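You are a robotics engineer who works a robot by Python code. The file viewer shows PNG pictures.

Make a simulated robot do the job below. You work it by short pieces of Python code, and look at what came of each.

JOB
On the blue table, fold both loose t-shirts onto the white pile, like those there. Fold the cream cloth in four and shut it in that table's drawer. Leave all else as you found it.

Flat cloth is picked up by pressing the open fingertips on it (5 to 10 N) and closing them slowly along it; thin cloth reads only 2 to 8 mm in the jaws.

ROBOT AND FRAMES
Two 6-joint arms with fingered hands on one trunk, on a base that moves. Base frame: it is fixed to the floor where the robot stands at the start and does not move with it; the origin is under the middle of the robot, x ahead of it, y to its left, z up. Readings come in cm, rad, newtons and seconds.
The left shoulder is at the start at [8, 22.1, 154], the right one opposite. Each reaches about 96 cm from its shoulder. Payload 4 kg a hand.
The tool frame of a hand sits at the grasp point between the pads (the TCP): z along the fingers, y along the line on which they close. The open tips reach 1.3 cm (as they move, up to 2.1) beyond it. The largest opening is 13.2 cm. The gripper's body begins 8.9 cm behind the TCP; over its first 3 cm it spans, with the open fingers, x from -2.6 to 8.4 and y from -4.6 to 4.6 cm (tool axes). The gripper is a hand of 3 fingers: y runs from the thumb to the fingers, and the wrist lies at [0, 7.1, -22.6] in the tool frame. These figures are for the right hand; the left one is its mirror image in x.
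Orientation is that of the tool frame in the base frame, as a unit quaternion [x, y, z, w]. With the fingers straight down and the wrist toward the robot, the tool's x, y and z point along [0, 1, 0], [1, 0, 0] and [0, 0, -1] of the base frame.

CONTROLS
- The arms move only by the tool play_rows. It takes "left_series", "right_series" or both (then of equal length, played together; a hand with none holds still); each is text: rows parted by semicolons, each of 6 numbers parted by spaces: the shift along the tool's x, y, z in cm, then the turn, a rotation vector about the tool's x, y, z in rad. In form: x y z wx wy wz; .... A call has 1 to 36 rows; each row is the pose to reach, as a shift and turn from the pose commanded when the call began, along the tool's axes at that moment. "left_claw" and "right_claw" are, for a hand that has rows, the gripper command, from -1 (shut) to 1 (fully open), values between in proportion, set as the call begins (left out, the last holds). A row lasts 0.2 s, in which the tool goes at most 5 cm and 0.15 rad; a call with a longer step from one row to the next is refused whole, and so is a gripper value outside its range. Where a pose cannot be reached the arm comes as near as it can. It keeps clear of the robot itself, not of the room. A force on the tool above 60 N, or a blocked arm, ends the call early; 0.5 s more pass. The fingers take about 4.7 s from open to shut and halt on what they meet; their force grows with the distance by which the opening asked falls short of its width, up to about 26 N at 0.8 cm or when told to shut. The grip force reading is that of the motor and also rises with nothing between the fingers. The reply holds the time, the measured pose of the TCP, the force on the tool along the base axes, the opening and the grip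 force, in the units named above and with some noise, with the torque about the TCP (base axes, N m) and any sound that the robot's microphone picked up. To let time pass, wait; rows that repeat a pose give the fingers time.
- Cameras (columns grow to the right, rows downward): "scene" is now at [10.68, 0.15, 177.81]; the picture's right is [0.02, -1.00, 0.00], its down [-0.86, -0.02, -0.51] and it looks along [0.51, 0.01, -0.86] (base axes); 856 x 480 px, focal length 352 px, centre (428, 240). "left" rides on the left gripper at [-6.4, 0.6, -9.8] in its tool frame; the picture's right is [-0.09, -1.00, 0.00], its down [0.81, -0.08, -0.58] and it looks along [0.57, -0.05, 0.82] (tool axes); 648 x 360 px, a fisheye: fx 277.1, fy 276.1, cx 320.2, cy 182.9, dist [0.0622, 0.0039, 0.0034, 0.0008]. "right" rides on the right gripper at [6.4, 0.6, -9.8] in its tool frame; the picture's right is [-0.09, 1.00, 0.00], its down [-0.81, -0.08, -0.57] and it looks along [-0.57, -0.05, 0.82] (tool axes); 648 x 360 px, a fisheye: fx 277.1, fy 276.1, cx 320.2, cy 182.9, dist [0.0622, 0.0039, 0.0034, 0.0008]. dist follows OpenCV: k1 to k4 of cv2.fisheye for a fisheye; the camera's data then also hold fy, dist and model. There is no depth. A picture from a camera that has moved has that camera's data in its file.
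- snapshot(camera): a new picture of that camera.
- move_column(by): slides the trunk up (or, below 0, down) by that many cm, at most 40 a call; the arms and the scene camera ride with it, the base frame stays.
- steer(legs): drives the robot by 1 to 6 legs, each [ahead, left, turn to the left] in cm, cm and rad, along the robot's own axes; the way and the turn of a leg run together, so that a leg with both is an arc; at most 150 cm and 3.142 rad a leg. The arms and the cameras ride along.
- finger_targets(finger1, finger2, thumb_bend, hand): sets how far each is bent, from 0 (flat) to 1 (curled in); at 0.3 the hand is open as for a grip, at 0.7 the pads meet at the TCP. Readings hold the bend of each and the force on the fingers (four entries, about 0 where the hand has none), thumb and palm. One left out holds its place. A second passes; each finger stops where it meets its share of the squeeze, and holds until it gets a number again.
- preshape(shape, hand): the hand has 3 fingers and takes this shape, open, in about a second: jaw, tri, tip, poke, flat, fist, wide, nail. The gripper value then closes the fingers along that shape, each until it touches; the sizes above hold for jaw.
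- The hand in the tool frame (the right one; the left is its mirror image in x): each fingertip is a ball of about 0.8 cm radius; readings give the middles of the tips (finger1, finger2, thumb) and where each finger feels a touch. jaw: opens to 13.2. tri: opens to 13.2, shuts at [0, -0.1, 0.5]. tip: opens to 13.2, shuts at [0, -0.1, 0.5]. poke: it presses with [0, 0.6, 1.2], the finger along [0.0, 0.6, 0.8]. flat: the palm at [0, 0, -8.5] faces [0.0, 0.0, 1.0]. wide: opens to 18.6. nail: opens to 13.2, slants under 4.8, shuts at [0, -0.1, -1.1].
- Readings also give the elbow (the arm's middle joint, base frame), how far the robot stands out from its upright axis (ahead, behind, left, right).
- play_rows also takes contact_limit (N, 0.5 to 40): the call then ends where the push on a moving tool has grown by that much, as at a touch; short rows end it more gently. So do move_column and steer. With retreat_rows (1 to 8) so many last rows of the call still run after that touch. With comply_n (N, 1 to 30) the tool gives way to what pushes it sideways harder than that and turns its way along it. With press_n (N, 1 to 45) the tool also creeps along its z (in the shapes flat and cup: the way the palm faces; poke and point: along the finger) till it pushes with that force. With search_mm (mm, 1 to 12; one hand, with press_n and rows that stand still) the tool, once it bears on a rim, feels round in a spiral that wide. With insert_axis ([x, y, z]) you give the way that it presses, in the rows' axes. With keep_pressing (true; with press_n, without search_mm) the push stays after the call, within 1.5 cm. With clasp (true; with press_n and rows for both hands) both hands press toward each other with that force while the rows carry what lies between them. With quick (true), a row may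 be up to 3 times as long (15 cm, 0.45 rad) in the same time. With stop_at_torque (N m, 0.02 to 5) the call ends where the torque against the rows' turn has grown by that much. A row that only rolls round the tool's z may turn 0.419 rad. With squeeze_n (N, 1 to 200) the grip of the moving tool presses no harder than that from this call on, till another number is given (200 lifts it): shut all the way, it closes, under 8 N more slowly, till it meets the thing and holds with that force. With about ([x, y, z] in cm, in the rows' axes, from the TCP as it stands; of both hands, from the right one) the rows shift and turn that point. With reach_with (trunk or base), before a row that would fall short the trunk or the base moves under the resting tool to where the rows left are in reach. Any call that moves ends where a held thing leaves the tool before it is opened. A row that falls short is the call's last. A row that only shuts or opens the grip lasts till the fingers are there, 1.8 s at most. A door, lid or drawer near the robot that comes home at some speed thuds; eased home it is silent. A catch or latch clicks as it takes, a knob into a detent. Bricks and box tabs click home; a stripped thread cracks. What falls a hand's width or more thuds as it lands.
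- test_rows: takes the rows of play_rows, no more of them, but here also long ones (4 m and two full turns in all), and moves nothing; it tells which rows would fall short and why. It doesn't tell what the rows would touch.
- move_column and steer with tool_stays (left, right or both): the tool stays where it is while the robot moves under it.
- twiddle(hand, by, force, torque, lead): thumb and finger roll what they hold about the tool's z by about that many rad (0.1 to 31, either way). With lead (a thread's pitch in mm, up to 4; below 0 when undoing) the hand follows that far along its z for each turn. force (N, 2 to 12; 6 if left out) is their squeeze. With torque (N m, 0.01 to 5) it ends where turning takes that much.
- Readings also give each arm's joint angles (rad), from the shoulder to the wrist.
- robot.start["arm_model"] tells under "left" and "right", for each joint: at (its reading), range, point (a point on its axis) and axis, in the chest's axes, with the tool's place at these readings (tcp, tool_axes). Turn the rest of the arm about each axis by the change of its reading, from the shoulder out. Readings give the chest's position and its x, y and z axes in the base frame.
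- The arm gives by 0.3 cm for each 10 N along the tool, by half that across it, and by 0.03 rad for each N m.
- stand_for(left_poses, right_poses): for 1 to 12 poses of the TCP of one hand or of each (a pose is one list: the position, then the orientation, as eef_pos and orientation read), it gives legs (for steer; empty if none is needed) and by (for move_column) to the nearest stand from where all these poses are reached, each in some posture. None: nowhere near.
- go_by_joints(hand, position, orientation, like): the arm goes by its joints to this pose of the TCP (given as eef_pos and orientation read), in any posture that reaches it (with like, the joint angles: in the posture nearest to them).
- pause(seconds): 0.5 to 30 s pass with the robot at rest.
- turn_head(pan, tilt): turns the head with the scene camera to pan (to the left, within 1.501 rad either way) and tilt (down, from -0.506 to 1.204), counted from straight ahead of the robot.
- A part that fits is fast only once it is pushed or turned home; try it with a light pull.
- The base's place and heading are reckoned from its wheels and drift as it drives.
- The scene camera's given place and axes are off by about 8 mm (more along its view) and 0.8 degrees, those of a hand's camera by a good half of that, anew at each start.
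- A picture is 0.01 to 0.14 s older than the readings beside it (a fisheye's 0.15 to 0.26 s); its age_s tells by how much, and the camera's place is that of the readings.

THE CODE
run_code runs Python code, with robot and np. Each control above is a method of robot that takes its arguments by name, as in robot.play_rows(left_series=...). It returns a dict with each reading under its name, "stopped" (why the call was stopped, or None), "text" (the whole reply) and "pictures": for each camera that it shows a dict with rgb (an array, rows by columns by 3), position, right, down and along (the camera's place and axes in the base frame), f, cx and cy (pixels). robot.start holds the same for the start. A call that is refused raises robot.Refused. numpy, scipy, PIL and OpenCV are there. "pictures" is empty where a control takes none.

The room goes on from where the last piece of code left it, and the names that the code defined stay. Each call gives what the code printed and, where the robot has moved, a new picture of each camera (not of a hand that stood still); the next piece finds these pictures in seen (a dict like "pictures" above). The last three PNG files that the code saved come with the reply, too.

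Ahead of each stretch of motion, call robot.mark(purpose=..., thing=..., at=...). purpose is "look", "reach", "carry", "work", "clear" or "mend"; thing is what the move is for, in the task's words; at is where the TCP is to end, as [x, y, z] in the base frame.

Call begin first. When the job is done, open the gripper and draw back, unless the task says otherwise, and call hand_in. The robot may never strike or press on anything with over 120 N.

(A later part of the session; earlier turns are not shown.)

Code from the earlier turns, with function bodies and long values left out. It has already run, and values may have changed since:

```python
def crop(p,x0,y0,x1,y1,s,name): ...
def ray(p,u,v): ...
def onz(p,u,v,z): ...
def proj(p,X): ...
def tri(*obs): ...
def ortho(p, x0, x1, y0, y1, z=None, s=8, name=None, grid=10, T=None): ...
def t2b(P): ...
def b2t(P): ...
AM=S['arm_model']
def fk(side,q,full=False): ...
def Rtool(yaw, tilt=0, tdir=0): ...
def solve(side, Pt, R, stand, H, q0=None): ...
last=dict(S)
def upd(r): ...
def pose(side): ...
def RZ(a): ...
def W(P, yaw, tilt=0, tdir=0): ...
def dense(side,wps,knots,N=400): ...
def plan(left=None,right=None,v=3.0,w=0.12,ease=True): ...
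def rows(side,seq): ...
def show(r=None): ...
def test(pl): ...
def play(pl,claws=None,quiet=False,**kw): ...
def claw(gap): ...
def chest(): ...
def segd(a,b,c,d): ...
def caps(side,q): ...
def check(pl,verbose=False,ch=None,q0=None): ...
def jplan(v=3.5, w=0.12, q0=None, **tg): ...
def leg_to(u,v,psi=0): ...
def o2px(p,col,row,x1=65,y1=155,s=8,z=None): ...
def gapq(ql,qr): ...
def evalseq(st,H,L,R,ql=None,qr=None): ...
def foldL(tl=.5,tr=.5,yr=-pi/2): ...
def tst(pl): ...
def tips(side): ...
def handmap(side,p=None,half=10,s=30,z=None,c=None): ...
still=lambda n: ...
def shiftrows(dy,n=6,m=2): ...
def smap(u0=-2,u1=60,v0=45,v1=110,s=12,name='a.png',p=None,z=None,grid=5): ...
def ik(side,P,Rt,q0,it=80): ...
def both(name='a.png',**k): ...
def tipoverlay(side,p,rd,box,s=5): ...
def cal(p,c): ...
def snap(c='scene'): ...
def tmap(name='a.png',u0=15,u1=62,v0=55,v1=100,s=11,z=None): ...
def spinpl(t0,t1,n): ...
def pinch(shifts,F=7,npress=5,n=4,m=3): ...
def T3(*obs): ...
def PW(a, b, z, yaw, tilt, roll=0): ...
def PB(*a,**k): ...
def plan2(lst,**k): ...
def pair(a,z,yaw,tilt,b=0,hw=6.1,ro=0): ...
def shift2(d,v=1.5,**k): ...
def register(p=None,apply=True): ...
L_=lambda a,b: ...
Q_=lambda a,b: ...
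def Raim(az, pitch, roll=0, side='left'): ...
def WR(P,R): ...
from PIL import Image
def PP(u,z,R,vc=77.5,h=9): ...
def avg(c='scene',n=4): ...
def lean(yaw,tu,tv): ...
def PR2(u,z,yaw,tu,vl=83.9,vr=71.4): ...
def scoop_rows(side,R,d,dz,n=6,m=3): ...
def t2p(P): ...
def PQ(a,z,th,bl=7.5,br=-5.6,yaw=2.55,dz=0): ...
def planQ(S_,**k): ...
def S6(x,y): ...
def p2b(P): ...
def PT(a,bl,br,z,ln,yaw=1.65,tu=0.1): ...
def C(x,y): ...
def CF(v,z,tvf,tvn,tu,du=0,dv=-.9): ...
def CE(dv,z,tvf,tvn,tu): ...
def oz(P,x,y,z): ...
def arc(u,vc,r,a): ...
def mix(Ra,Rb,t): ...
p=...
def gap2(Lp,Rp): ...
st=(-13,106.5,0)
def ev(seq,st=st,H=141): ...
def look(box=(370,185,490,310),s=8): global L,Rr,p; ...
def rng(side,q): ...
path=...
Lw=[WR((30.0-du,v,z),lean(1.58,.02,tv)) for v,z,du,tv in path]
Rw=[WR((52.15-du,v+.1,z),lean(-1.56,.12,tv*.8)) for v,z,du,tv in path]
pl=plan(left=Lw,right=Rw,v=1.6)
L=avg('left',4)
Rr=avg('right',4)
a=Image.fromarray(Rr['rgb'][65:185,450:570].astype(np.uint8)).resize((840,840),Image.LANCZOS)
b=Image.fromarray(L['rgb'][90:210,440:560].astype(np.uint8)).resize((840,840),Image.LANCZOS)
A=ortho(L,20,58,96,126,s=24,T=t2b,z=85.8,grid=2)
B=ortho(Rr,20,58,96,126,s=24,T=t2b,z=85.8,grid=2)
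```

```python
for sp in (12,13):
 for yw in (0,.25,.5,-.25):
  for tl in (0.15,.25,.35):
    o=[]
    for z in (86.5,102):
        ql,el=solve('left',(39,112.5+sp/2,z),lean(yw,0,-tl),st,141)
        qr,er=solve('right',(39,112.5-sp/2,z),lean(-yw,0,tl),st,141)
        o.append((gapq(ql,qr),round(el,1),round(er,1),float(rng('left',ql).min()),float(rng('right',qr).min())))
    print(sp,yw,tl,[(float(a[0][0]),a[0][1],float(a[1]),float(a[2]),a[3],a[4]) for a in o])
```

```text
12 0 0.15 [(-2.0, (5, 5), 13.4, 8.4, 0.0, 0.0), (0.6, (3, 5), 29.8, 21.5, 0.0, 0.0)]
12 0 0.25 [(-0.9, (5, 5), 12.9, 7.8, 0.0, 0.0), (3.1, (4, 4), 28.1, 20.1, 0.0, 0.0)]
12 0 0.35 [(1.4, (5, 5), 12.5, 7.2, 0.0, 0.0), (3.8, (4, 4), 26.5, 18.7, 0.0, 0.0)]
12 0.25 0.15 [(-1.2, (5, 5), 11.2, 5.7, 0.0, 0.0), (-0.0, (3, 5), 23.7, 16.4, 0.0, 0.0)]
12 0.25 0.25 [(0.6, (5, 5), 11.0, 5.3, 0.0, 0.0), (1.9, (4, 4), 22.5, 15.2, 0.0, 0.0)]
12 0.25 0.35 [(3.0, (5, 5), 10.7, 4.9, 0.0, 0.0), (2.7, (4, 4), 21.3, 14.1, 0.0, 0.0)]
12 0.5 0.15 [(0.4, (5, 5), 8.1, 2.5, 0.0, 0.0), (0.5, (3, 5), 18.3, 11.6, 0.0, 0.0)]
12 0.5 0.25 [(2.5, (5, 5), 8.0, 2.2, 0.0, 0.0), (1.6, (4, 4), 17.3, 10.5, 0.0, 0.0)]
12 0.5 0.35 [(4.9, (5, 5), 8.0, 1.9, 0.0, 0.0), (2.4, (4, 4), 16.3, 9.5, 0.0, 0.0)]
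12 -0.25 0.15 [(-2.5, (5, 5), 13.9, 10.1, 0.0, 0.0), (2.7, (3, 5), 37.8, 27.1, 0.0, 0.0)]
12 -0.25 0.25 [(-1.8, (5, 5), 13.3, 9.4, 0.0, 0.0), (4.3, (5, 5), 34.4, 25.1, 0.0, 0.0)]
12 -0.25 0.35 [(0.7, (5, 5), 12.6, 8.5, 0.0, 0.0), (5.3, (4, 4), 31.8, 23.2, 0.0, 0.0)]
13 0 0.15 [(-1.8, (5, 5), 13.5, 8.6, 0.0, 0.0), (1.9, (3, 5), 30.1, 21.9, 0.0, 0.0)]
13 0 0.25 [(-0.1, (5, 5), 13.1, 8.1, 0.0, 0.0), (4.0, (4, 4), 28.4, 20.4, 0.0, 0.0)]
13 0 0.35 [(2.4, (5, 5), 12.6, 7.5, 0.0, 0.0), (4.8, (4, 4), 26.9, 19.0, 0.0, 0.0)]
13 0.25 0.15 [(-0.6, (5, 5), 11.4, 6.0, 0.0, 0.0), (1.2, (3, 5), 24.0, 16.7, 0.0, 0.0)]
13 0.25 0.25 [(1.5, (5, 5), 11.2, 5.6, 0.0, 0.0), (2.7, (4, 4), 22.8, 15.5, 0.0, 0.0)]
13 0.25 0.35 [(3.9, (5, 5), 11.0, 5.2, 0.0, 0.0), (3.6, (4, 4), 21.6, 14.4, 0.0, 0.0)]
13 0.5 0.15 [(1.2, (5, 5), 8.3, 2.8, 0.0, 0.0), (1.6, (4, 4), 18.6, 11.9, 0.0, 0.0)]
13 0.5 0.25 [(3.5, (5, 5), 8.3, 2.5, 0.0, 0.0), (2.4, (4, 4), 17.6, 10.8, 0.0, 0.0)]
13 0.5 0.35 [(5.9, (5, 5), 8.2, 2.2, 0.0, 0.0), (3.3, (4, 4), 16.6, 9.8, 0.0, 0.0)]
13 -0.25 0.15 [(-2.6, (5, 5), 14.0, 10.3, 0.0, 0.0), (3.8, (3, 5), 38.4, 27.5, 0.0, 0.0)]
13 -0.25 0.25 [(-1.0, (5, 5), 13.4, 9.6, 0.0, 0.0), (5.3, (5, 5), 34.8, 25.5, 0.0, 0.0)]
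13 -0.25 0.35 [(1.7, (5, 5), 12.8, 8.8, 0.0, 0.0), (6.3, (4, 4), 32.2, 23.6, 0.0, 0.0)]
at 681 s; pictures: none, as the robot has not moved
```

```python
RLe=lean(1.58,.02,-.33);RRe=lean(-1.56,.12,-.264)
n=6
robot.mark(purpose='clear',thing='cream cloth',at=[float(x) for x in t2b(np.array([28.5,120.8,88.6]))])
pl={'left':[WR((28.5,120.2+.7*(i+1)/n,87.6+1.0*(i+1)/n),RLe) for i in range(n)],'right':[WR((50.65,120.3+.7*(i+1)/n,87.6+1.0*(i+1)/n),RRe) for i in range(n)]}
r=play(pl,claws=dict(left=claw(4.3),right=claw(4.3)),quiet=True)
RL2=lean(2.68,0,0);RR2=lean(-2.5,0,0)
Lw=[WR((28.5,121.8,92.5),RLe),WR((29.5,122.5,95),lean(1.95,0,-.2)),WR((33,121.5,95),lean(2.35,0,-.08)),WR((39,119,94),RL2)]
Rw=[WR((50.6,121.6,92.5),RRe),WR((50,113,95),lean(-1.9,.08,-.12)),WR((45,106,95),lean(-2.25,.03,0)),WR((39,106,94),RR2)]
pl=plan(left=Lw,right=Rw,v=3,w=.13)
check(pl)
if tst(pl):
    robot.mark(purpose='reach',thing='cream cloth',at=[float(x) for x in Lw[-1][0]])
    r=play(pl)
    look((350,175,490,320),7)
```

```text
left rows 13 maxerr 0.00@9 margins [1.67 1.04 0.4  1.77 0.11 0.12] qend [-0.18  0.07  0.    1.99  0.18 -1.39  2.89] maxdq 0.13
right rows 13 maxerr 0.01@0 margins [1.27 1.31 0.69 2.5  0.62 0.06] qend [-0.42  0.16  0.    1.88  0.15 -1.35  2.94] maxdq 0.16
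arm gap min 4.0@12
['every row is in reach']
t 687.1 stopped: None
  left T [ 38.97 118.94  94.  ] yaw 2.68 z [ 0. -0. -1.] F [0.1, -0.2, 0.7] gap 4.42 gf 0.1 ff [0.0, 0.0, 0.0, 0.1, 0.0, 0.0]
  right T [ 39.   106.01  93.96] yaw -2.50 z [-0.  0. -1.] F [0.6, 0.5, -0.1] gap 4.44 gf 0.0 ff [0.1, 0.1, 0.1, 0.0, 0.1, 0.0]
  | left joints allow a turn about the tool's z of: [1.222, 0.0] | right joints allow a turn about the tool's z of: [0.0, -1.396] | stops so far: 1
at 687 s; pictures: scene, right, left, a.png, c.png
```

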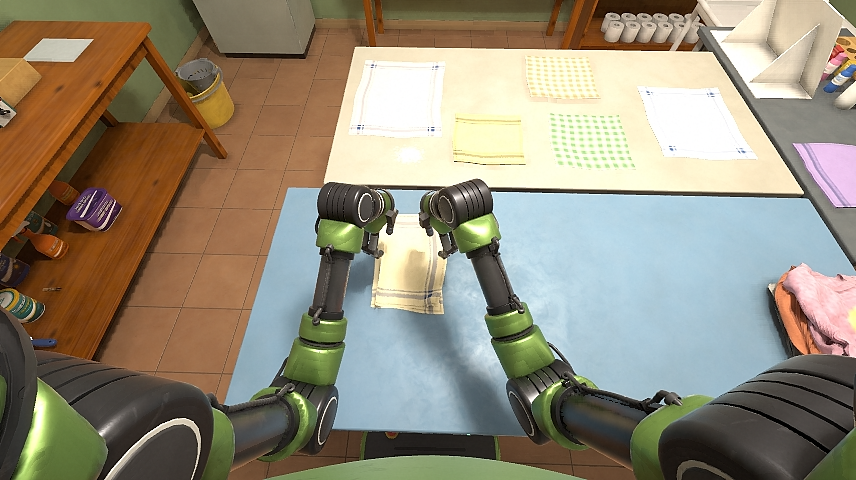

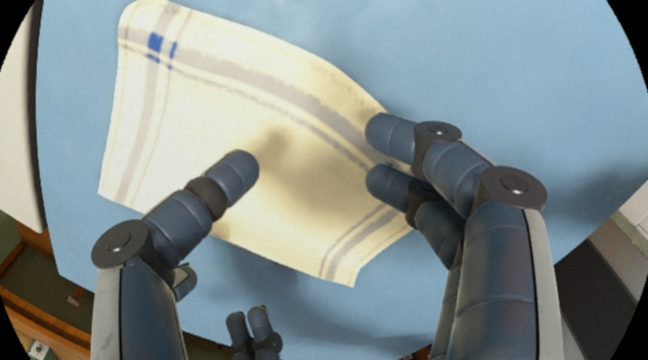

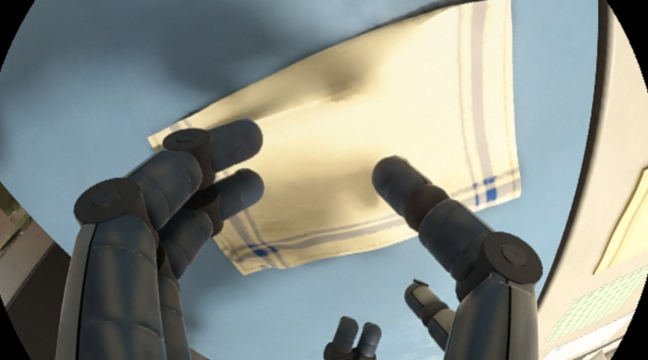

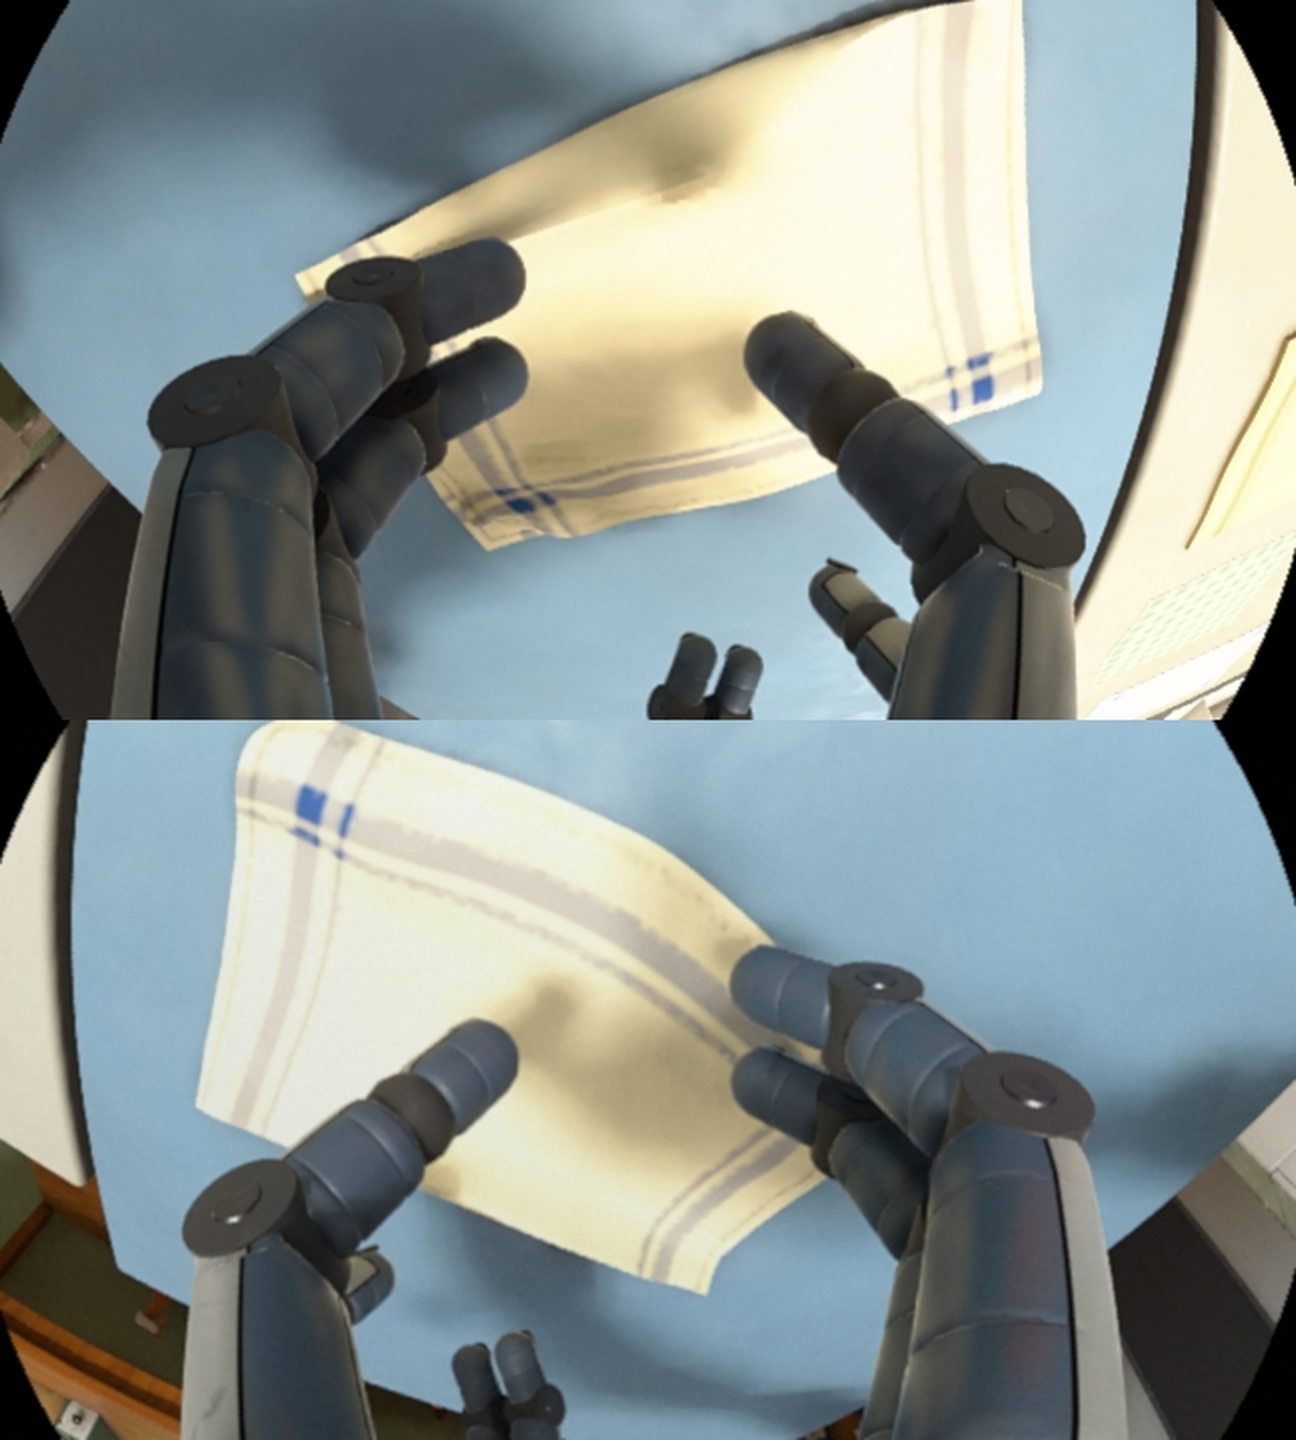

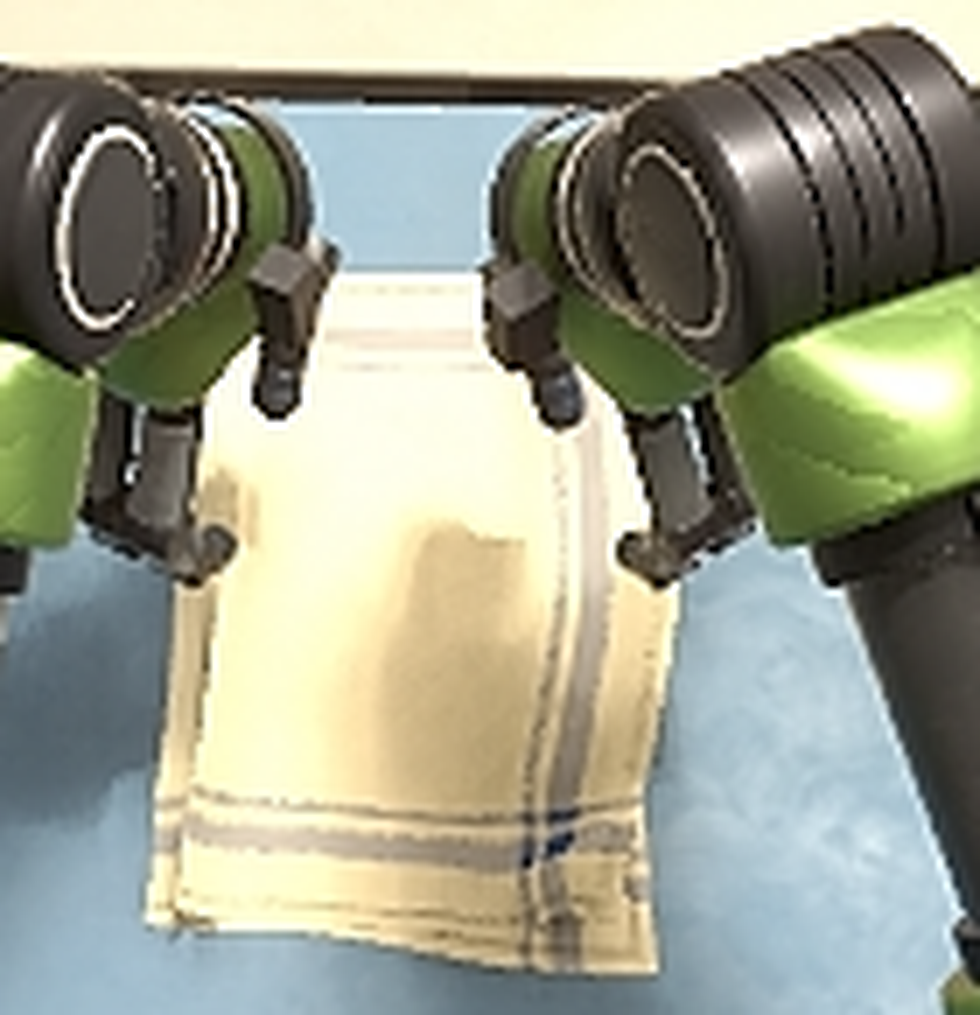

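```python
A=ortho(L,21,57,99,127,s=22,T=t2b,z=85.9,grid=2)
B=ortho(Rr,21,57,99,127,s=22,T=t2b,z=85.9,grid=2)
C=ortho(p,21,57,99,127,s=22,T=t2b,z=85.9,grid=2)
Image.fromarray(np.hstack([A,B,C])).save('a.png')
for a,b in [((982,388),(311,805-720)),((296,275),(709,1295-720))]:
    X,e=tri((L,a[0]/2,a[1]/2),(Rr,b[0]/2,b[1]/2));print(b2t(X),e)
```

```text
[ 50.35 107.09  86.51] [0.0226831022387315, 0.022683102238718732]
[ 24.91 121.81  85.54] [0.5847730160382698, 0.5847730160382427]
at 687 s; pictures: a.png
```

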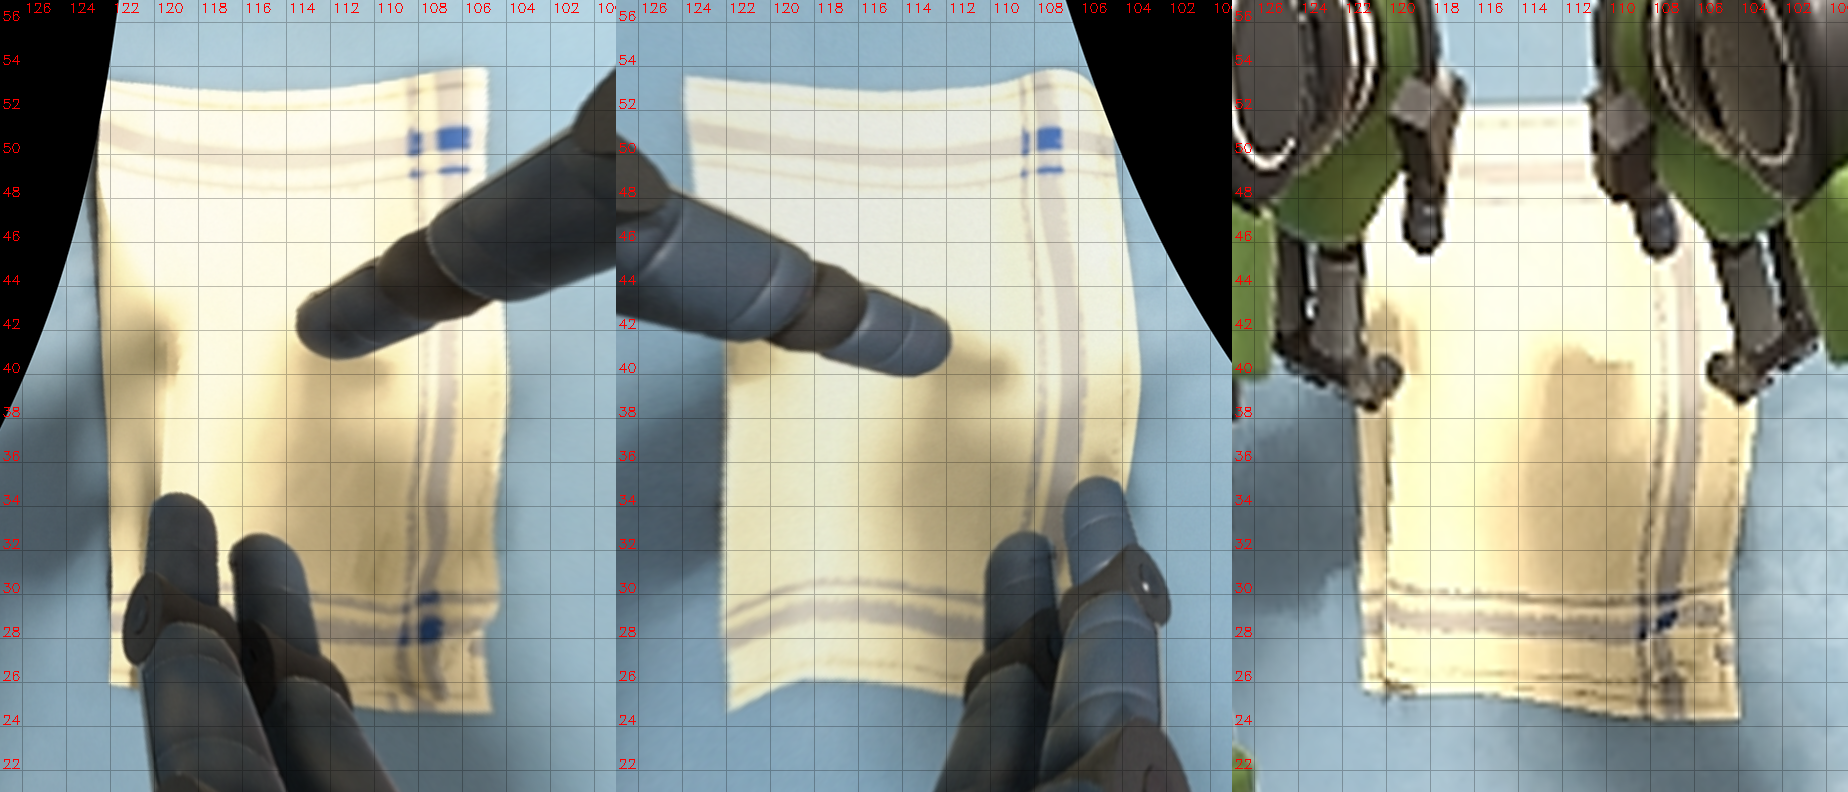

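```python
RR2=lean(-2.5,0.02,0.015)
pl=plan(left=[WR((39.4,119.3,87.3),RL2)],right=[WR((39.05,106.9,87.3),RR2)],v=2.2)
check(pl)
robot.mark(purpose='reach',thing='cream cloth',at=[float(x) for x in pl['left'][-1][0]])
r=play(pl,quiet=True);print(b2t(tips('left')),b2t(tips('right')))
robot.mark(purpose='work',thing='cream cloth',at=[float(x) for x in t2b(np.array([39.4,119.2,91]))])
r=pinch(dict(left=0,right=0),F=8,npress=6,n=7,m=3)
pl=plan(left=[WR((39.4,119.2,88),RL2),WR((39.4,119.15,91.5),RL2)],right=[WR((39.05,107.0,88),RR2),WR((39.1,107.05,91.5),RR2)],v=1.0)
r=play(pl)
look((350,175,490,320),7)
```

```text
left rows 6 maxerr 0.02@0 margins [1.69 1.18 0.59 2.66 0.65 0.12] qend [-0.17  0.03  0.    1.83  0.2  -1.19  2.83] maxdq 0.04
right rows 6 maxerr 0.02@4 margins [1.43 1.26 0.71 2.71 0.68 0.06] qend [-0.43  0.11  0.    1.73  0.15 -1.13  2.92] maxdq 0.05
arm gap min 3.6@5
[[ 37.2  121.75  86.77]
 [ 36.07 119.64  86.75]
 [ 42.09 117.9   86.86]] [[ 37.43 104.18  86.85]
 [ 35.9  106.06  86.79]
 [ 41.47 108.74  87.06]]
pressed [('left', 86.55, [-1.1, 0.0, 10.2]), ('right', 86.6, [-0.6, -1.0, 9.8])]
t 696.5 stopped: None
  left T [ 39.42 119.31  86.39] yaw 2.68 z [ 0.01 -0.   -1.  ] F [-0.5, -0.9, 8.5] gap 0.53 gf 26.1 ff [0.0, 0.0, 0.1, 0.1, 0.0, 0.0]
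  right T [ 39.11 106.95  86.23] yaw -2.50 z [ 0.02  0.01 -1.  ] F [-1.5, -0.6, 7.8] gap 0.07 gf 26.1 ff [0.0, 0.0, 0.0, 0.0, 0.0, 0.1]
  | left_mean force: [0.26, -1.28, 7.98] | right_mean force: [-1.32, -0.22, 7.96] | left joints allow a turn about the tool's z of: [1.571, 0.0] | right joints allow a turn about the tool's z of: [0.0, -1.745] | stops so far: 1
t 698.8 stopped: None
  left T [ 39.31 119.23  91.13] yaw 2.68 z [-0.01 -0.   -1.  ] F [0.7, -0.7, 0.3] gap 0.48 gf 26.3 ff [0.0, 0.1, 0.1, 0.0, 0.0, 0.1]
  right T [ 39.02 107.    91.08] yaw -2.50 z [ 0.02  0.01 -1.  ] F [0.0, 0.2, -1.0] gap 0.04 gf 0.1 ff [0.1, 0.1, 0.1, 0.0, 0.0, 0.1]
  | left joints allow a turn about the tool's z of: [1.396, 0.0] | right joints allow a turn about the tool's z of: [0.0, -1.571] | stops so far: 1
at 699 s; pictures: scene, right, left, a.png, c.png
```

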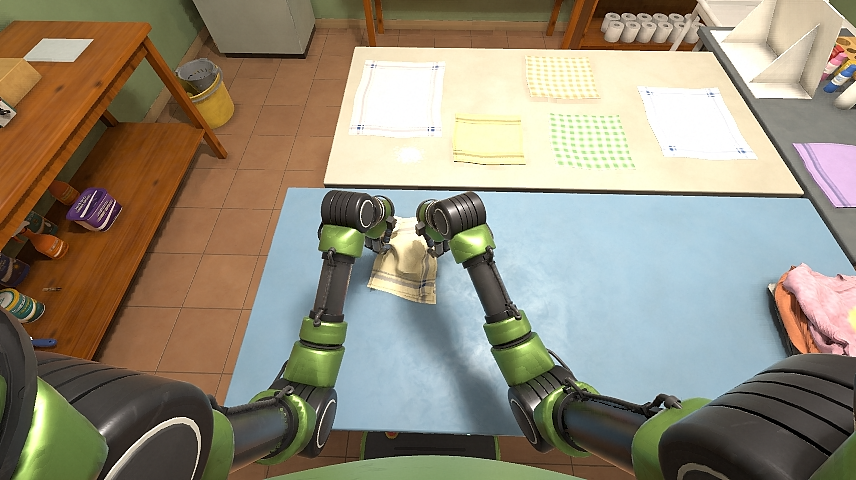

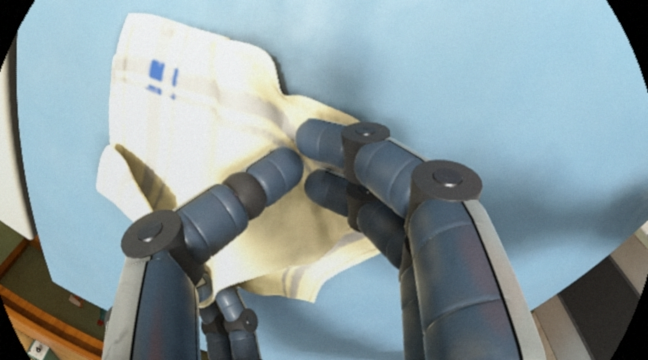

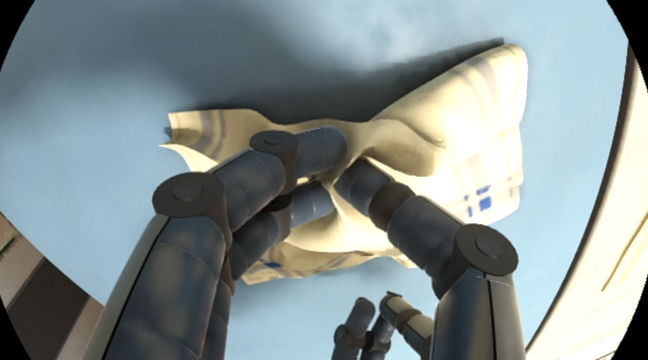

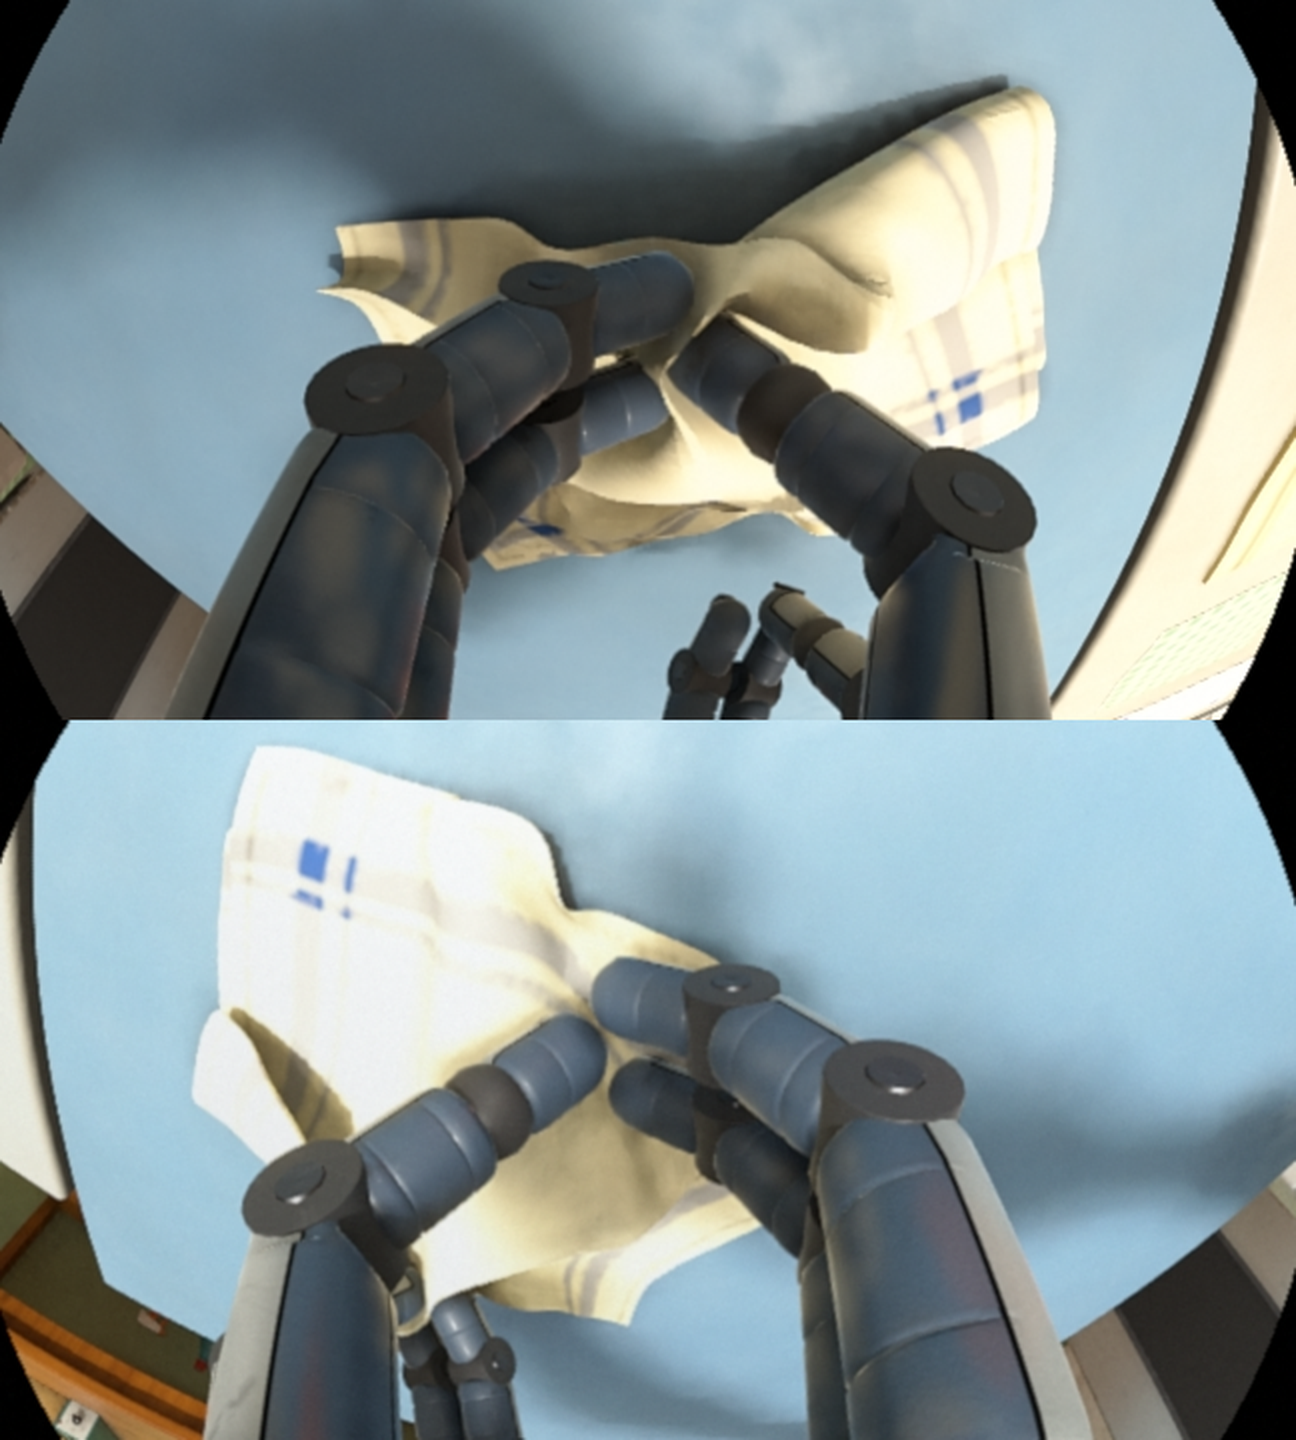

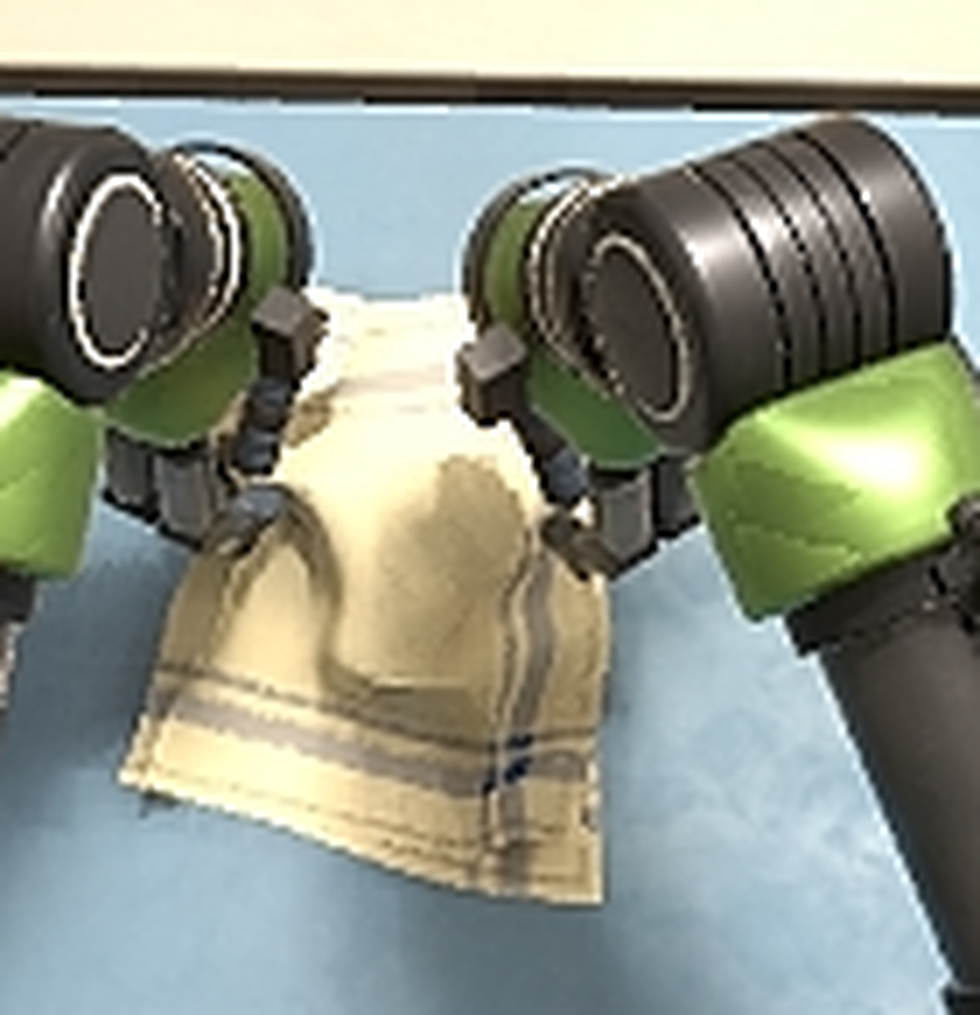

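```python
A=ortho(L,21,57,99,127,s=22,T=t2b,z=85.9,grid=2)
B=ortho(Rr,21,57,99,127,s=22,T=t2b,z=85.9,grid=2)
C=ortho(p,21,57,99,127,s=22,T=t2b,z=85.9,grid=2)
Image.fromarray(np.hstack([A,B,C])).save('a.png')
print(b2t(tips('right')),b2t(tips('left')))
print(last['text'][:3000])
```

```text
[[ 39.58 105.84  90.57]
 [ 37.99 107.74  90.58]
 [ 39.89 107.6   90.79]] [[ 40.05 120.21  90.64]
 [ 38.88 118.08  90.94]
 [ 40.58 118.62  90.93]]
clock: 698.8
left_eef_pos: [92.35, 89.1, 91.13]
left_orientation: [-0.588, 0.809, 0.002, -0.004]
left_contact_force: [0.7, -0.7, 0.3]
left_moment: [0.09, 0.13, -0.01]
left_finger_gap: 0.48
left_gripper_force: 26.3
left_shape: jaw
left_bend: [0.74, 0.74, 0.65]
left_finger forces: [0.0, 0.1, 0.1, 0.0, 0.0, 0.1]
left_fingertips: [[-1.21, -0.22, 0.48], [1.22, -0.12, 0.19], [-0.02, -1.41, 0.19]]
left_joint angles: [-0.171, 0.051, 0.0, 1.929, 0.194, -1.314, 2.864]
left_elbow: [52.7, 91.8, 103.8]
right_eef_pos: [93.87, 76.96, 91.08]
right_orientation: [0.925, -0.38, 0.005, -0.01]
right_contact_force: [0.0, 0.2, -1.0]
right_moment: [-0.01, 0.01, 0.03]
right_finger_gap: 0.04
right_gripper_force: 0.1
right_shape: jaw
right_bend: [0.72, 0.72, 0.68]
right_finger forces: [0.1, 0.1, 0.1, 0.0, 0.0, 0.1]
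right_fingertips: [[1.26, 0.25, 0.51], [-1.22, 0.39, 0.49], [0.04, -1.05, 0.31]]
right_joint angles: [-0.44, 0.127, 0.0, 1.827, 0.136, -1.244, 2.946]
right_elbow: [60.8, 53.0, 104.3]
left joints allow a turn about the tool's z of: [1.396, 0.0]
right joints allow a turn about the tool's z of: [0.0, -1.571]
trunk travel left (down, up): [-66.2, 17.8]
robot x, y, heading: [42.54, 68.76, 0.153]
stands out: [58.0, 29.0, 30.0, 32.0]
chest position: [42.73, 68.97, 141.0]
chest axes: [[0.9884, 0.1521, -0.0021], [-0.1521, 0.9884, -0.0003], [0.002, 0.0006, 1.0]]
head pan, tilt: [0.019, 1.037]
stops so far: 1
at 699 s; pictures: a.png
```

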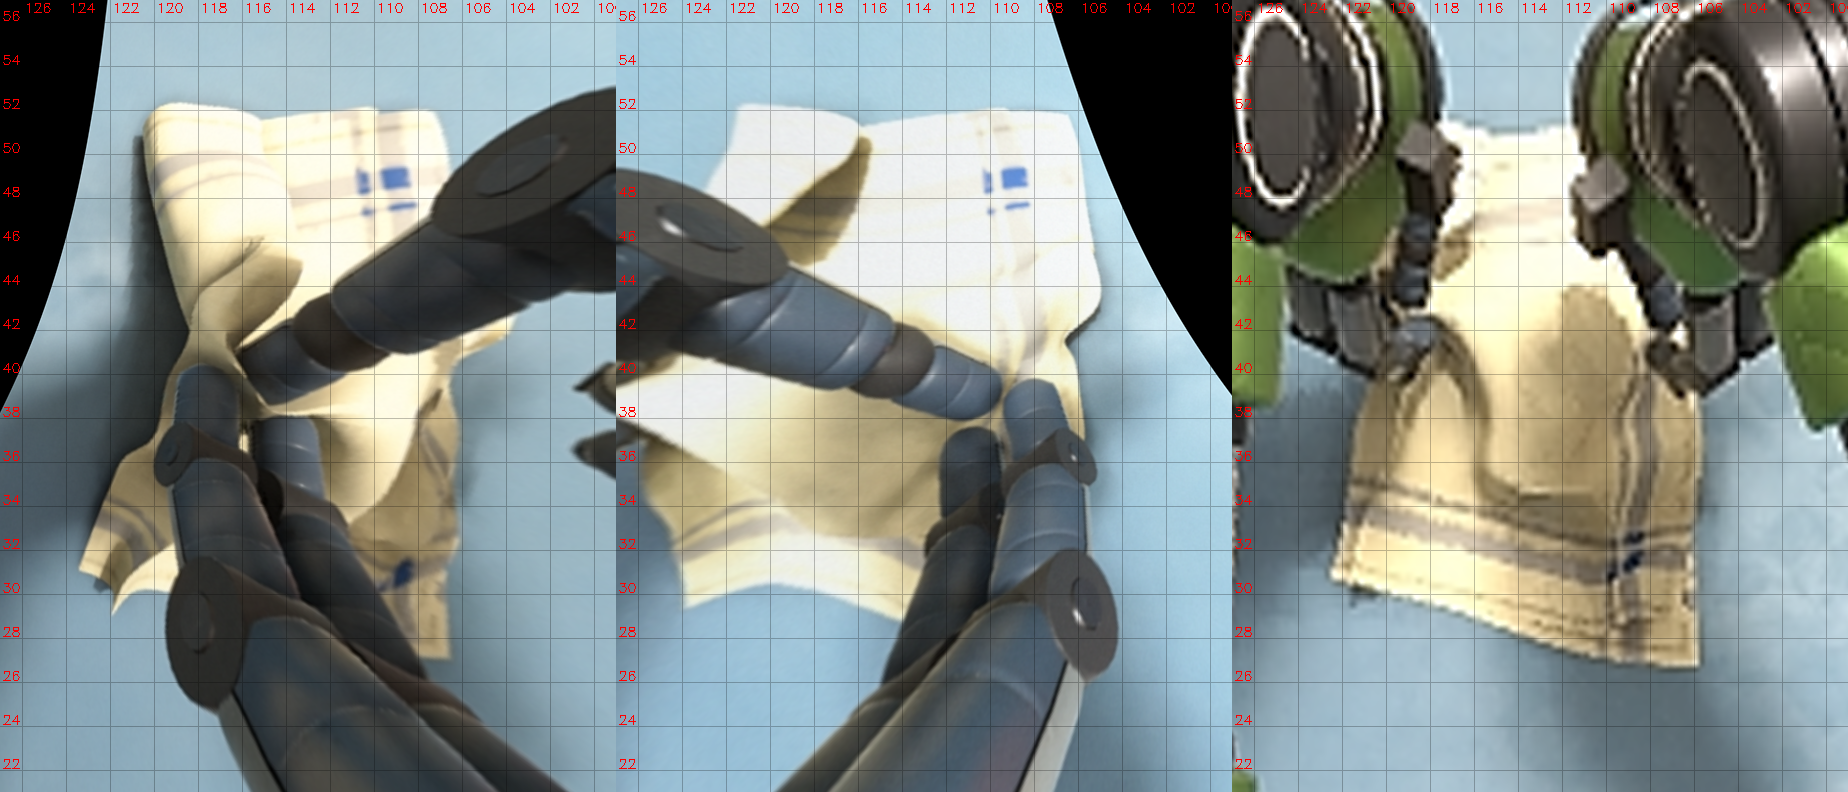

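```python
RR2=lean(-2.44,-.04,-.035)
Lw=[WR((39.4,119.6,90.2),RL2),WR((39.4,120.6,88.7),RL2),WR((39.4,121.2,87.8),RL2)]
Rw=[WR((39.6,108.2,91.2),RR2),WR((39.9,108.9,90.5),RR2),WR((39.9,108.9,89.8),RR2)]
pl=plan(left=Lw,right=Rw,v=.5)
check(pl)
if tst(pl):
    robot.mark(purpose='mend',thing='cream cloth',at=[float(x) for x in t2b(np.array([39.9,108.9,86.5]))])
    r=play(pl,claws=dict(right=claw(4.8)));print(b2t(tips('right')))
    look((350,175,490,320),7)
    A=ortho(L,21,57,99,127,s=22,T=t2b,z=85.9,grid=2)
    B=ortho(Rr,21,57,99,127,s=22,T=t2b,z=85.9,grid=2)
    C=ortho(p,21,57,99,127,s=22,T=t2b,z=85.9,grid=2)
    Image.fromarray(np.hstack([A,B,C])).save('b.png')
```

```text
left rows 11 maxerr 0.01@8 margins [1.7  1.18 0.65 2.63 0.7  0.14] qend [-0.12  0.03  0.    1.85  0.23 -1.22  2.79] maxdq 0.01
right rows 11 maxerr 0.01@3 margins [1.4  1.3  0.76 2.71 0.69 0.06] qend [-0.47  0.22  0.    1.68  0.14 -1.27  2.91] maxdq 0.03
arm gap min 2.1@3
['every row is in reach']
t 701.4 stopped: None
  left T [ 39.45 121.21  87.85] yaw 2.68 z [-0.  0. -1.] F [0.5, -0.4, 0.7] gap 0.48 gf 26.3 ff [0.1, 0.0, 0.1, 0.0, 0.0, 0.0]
  right T [ 39.92 108.96  89.84] yaw -2.44 z [-0.04 -0.03 -1.  ] F [-0.1, 0.3, -0.8] gap 4.84 gf 0.1 ff [0.0, 0.1, 0.0, 0.2, 0.1, 0.0]
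  | left joints allow a turn about the tool's z of: [1.396, -0.175] | right joints allow a turn about the tool's z of: [0.0, -1.571] | stops so far: 1
[[ 38.17 105.91  89.48]
 [ 36.67 107.82  89.52]
 [ 42.42 111.11  89.25]]
at 701 s; pictures: scene, right, left, a.png, c.png, b.png
```

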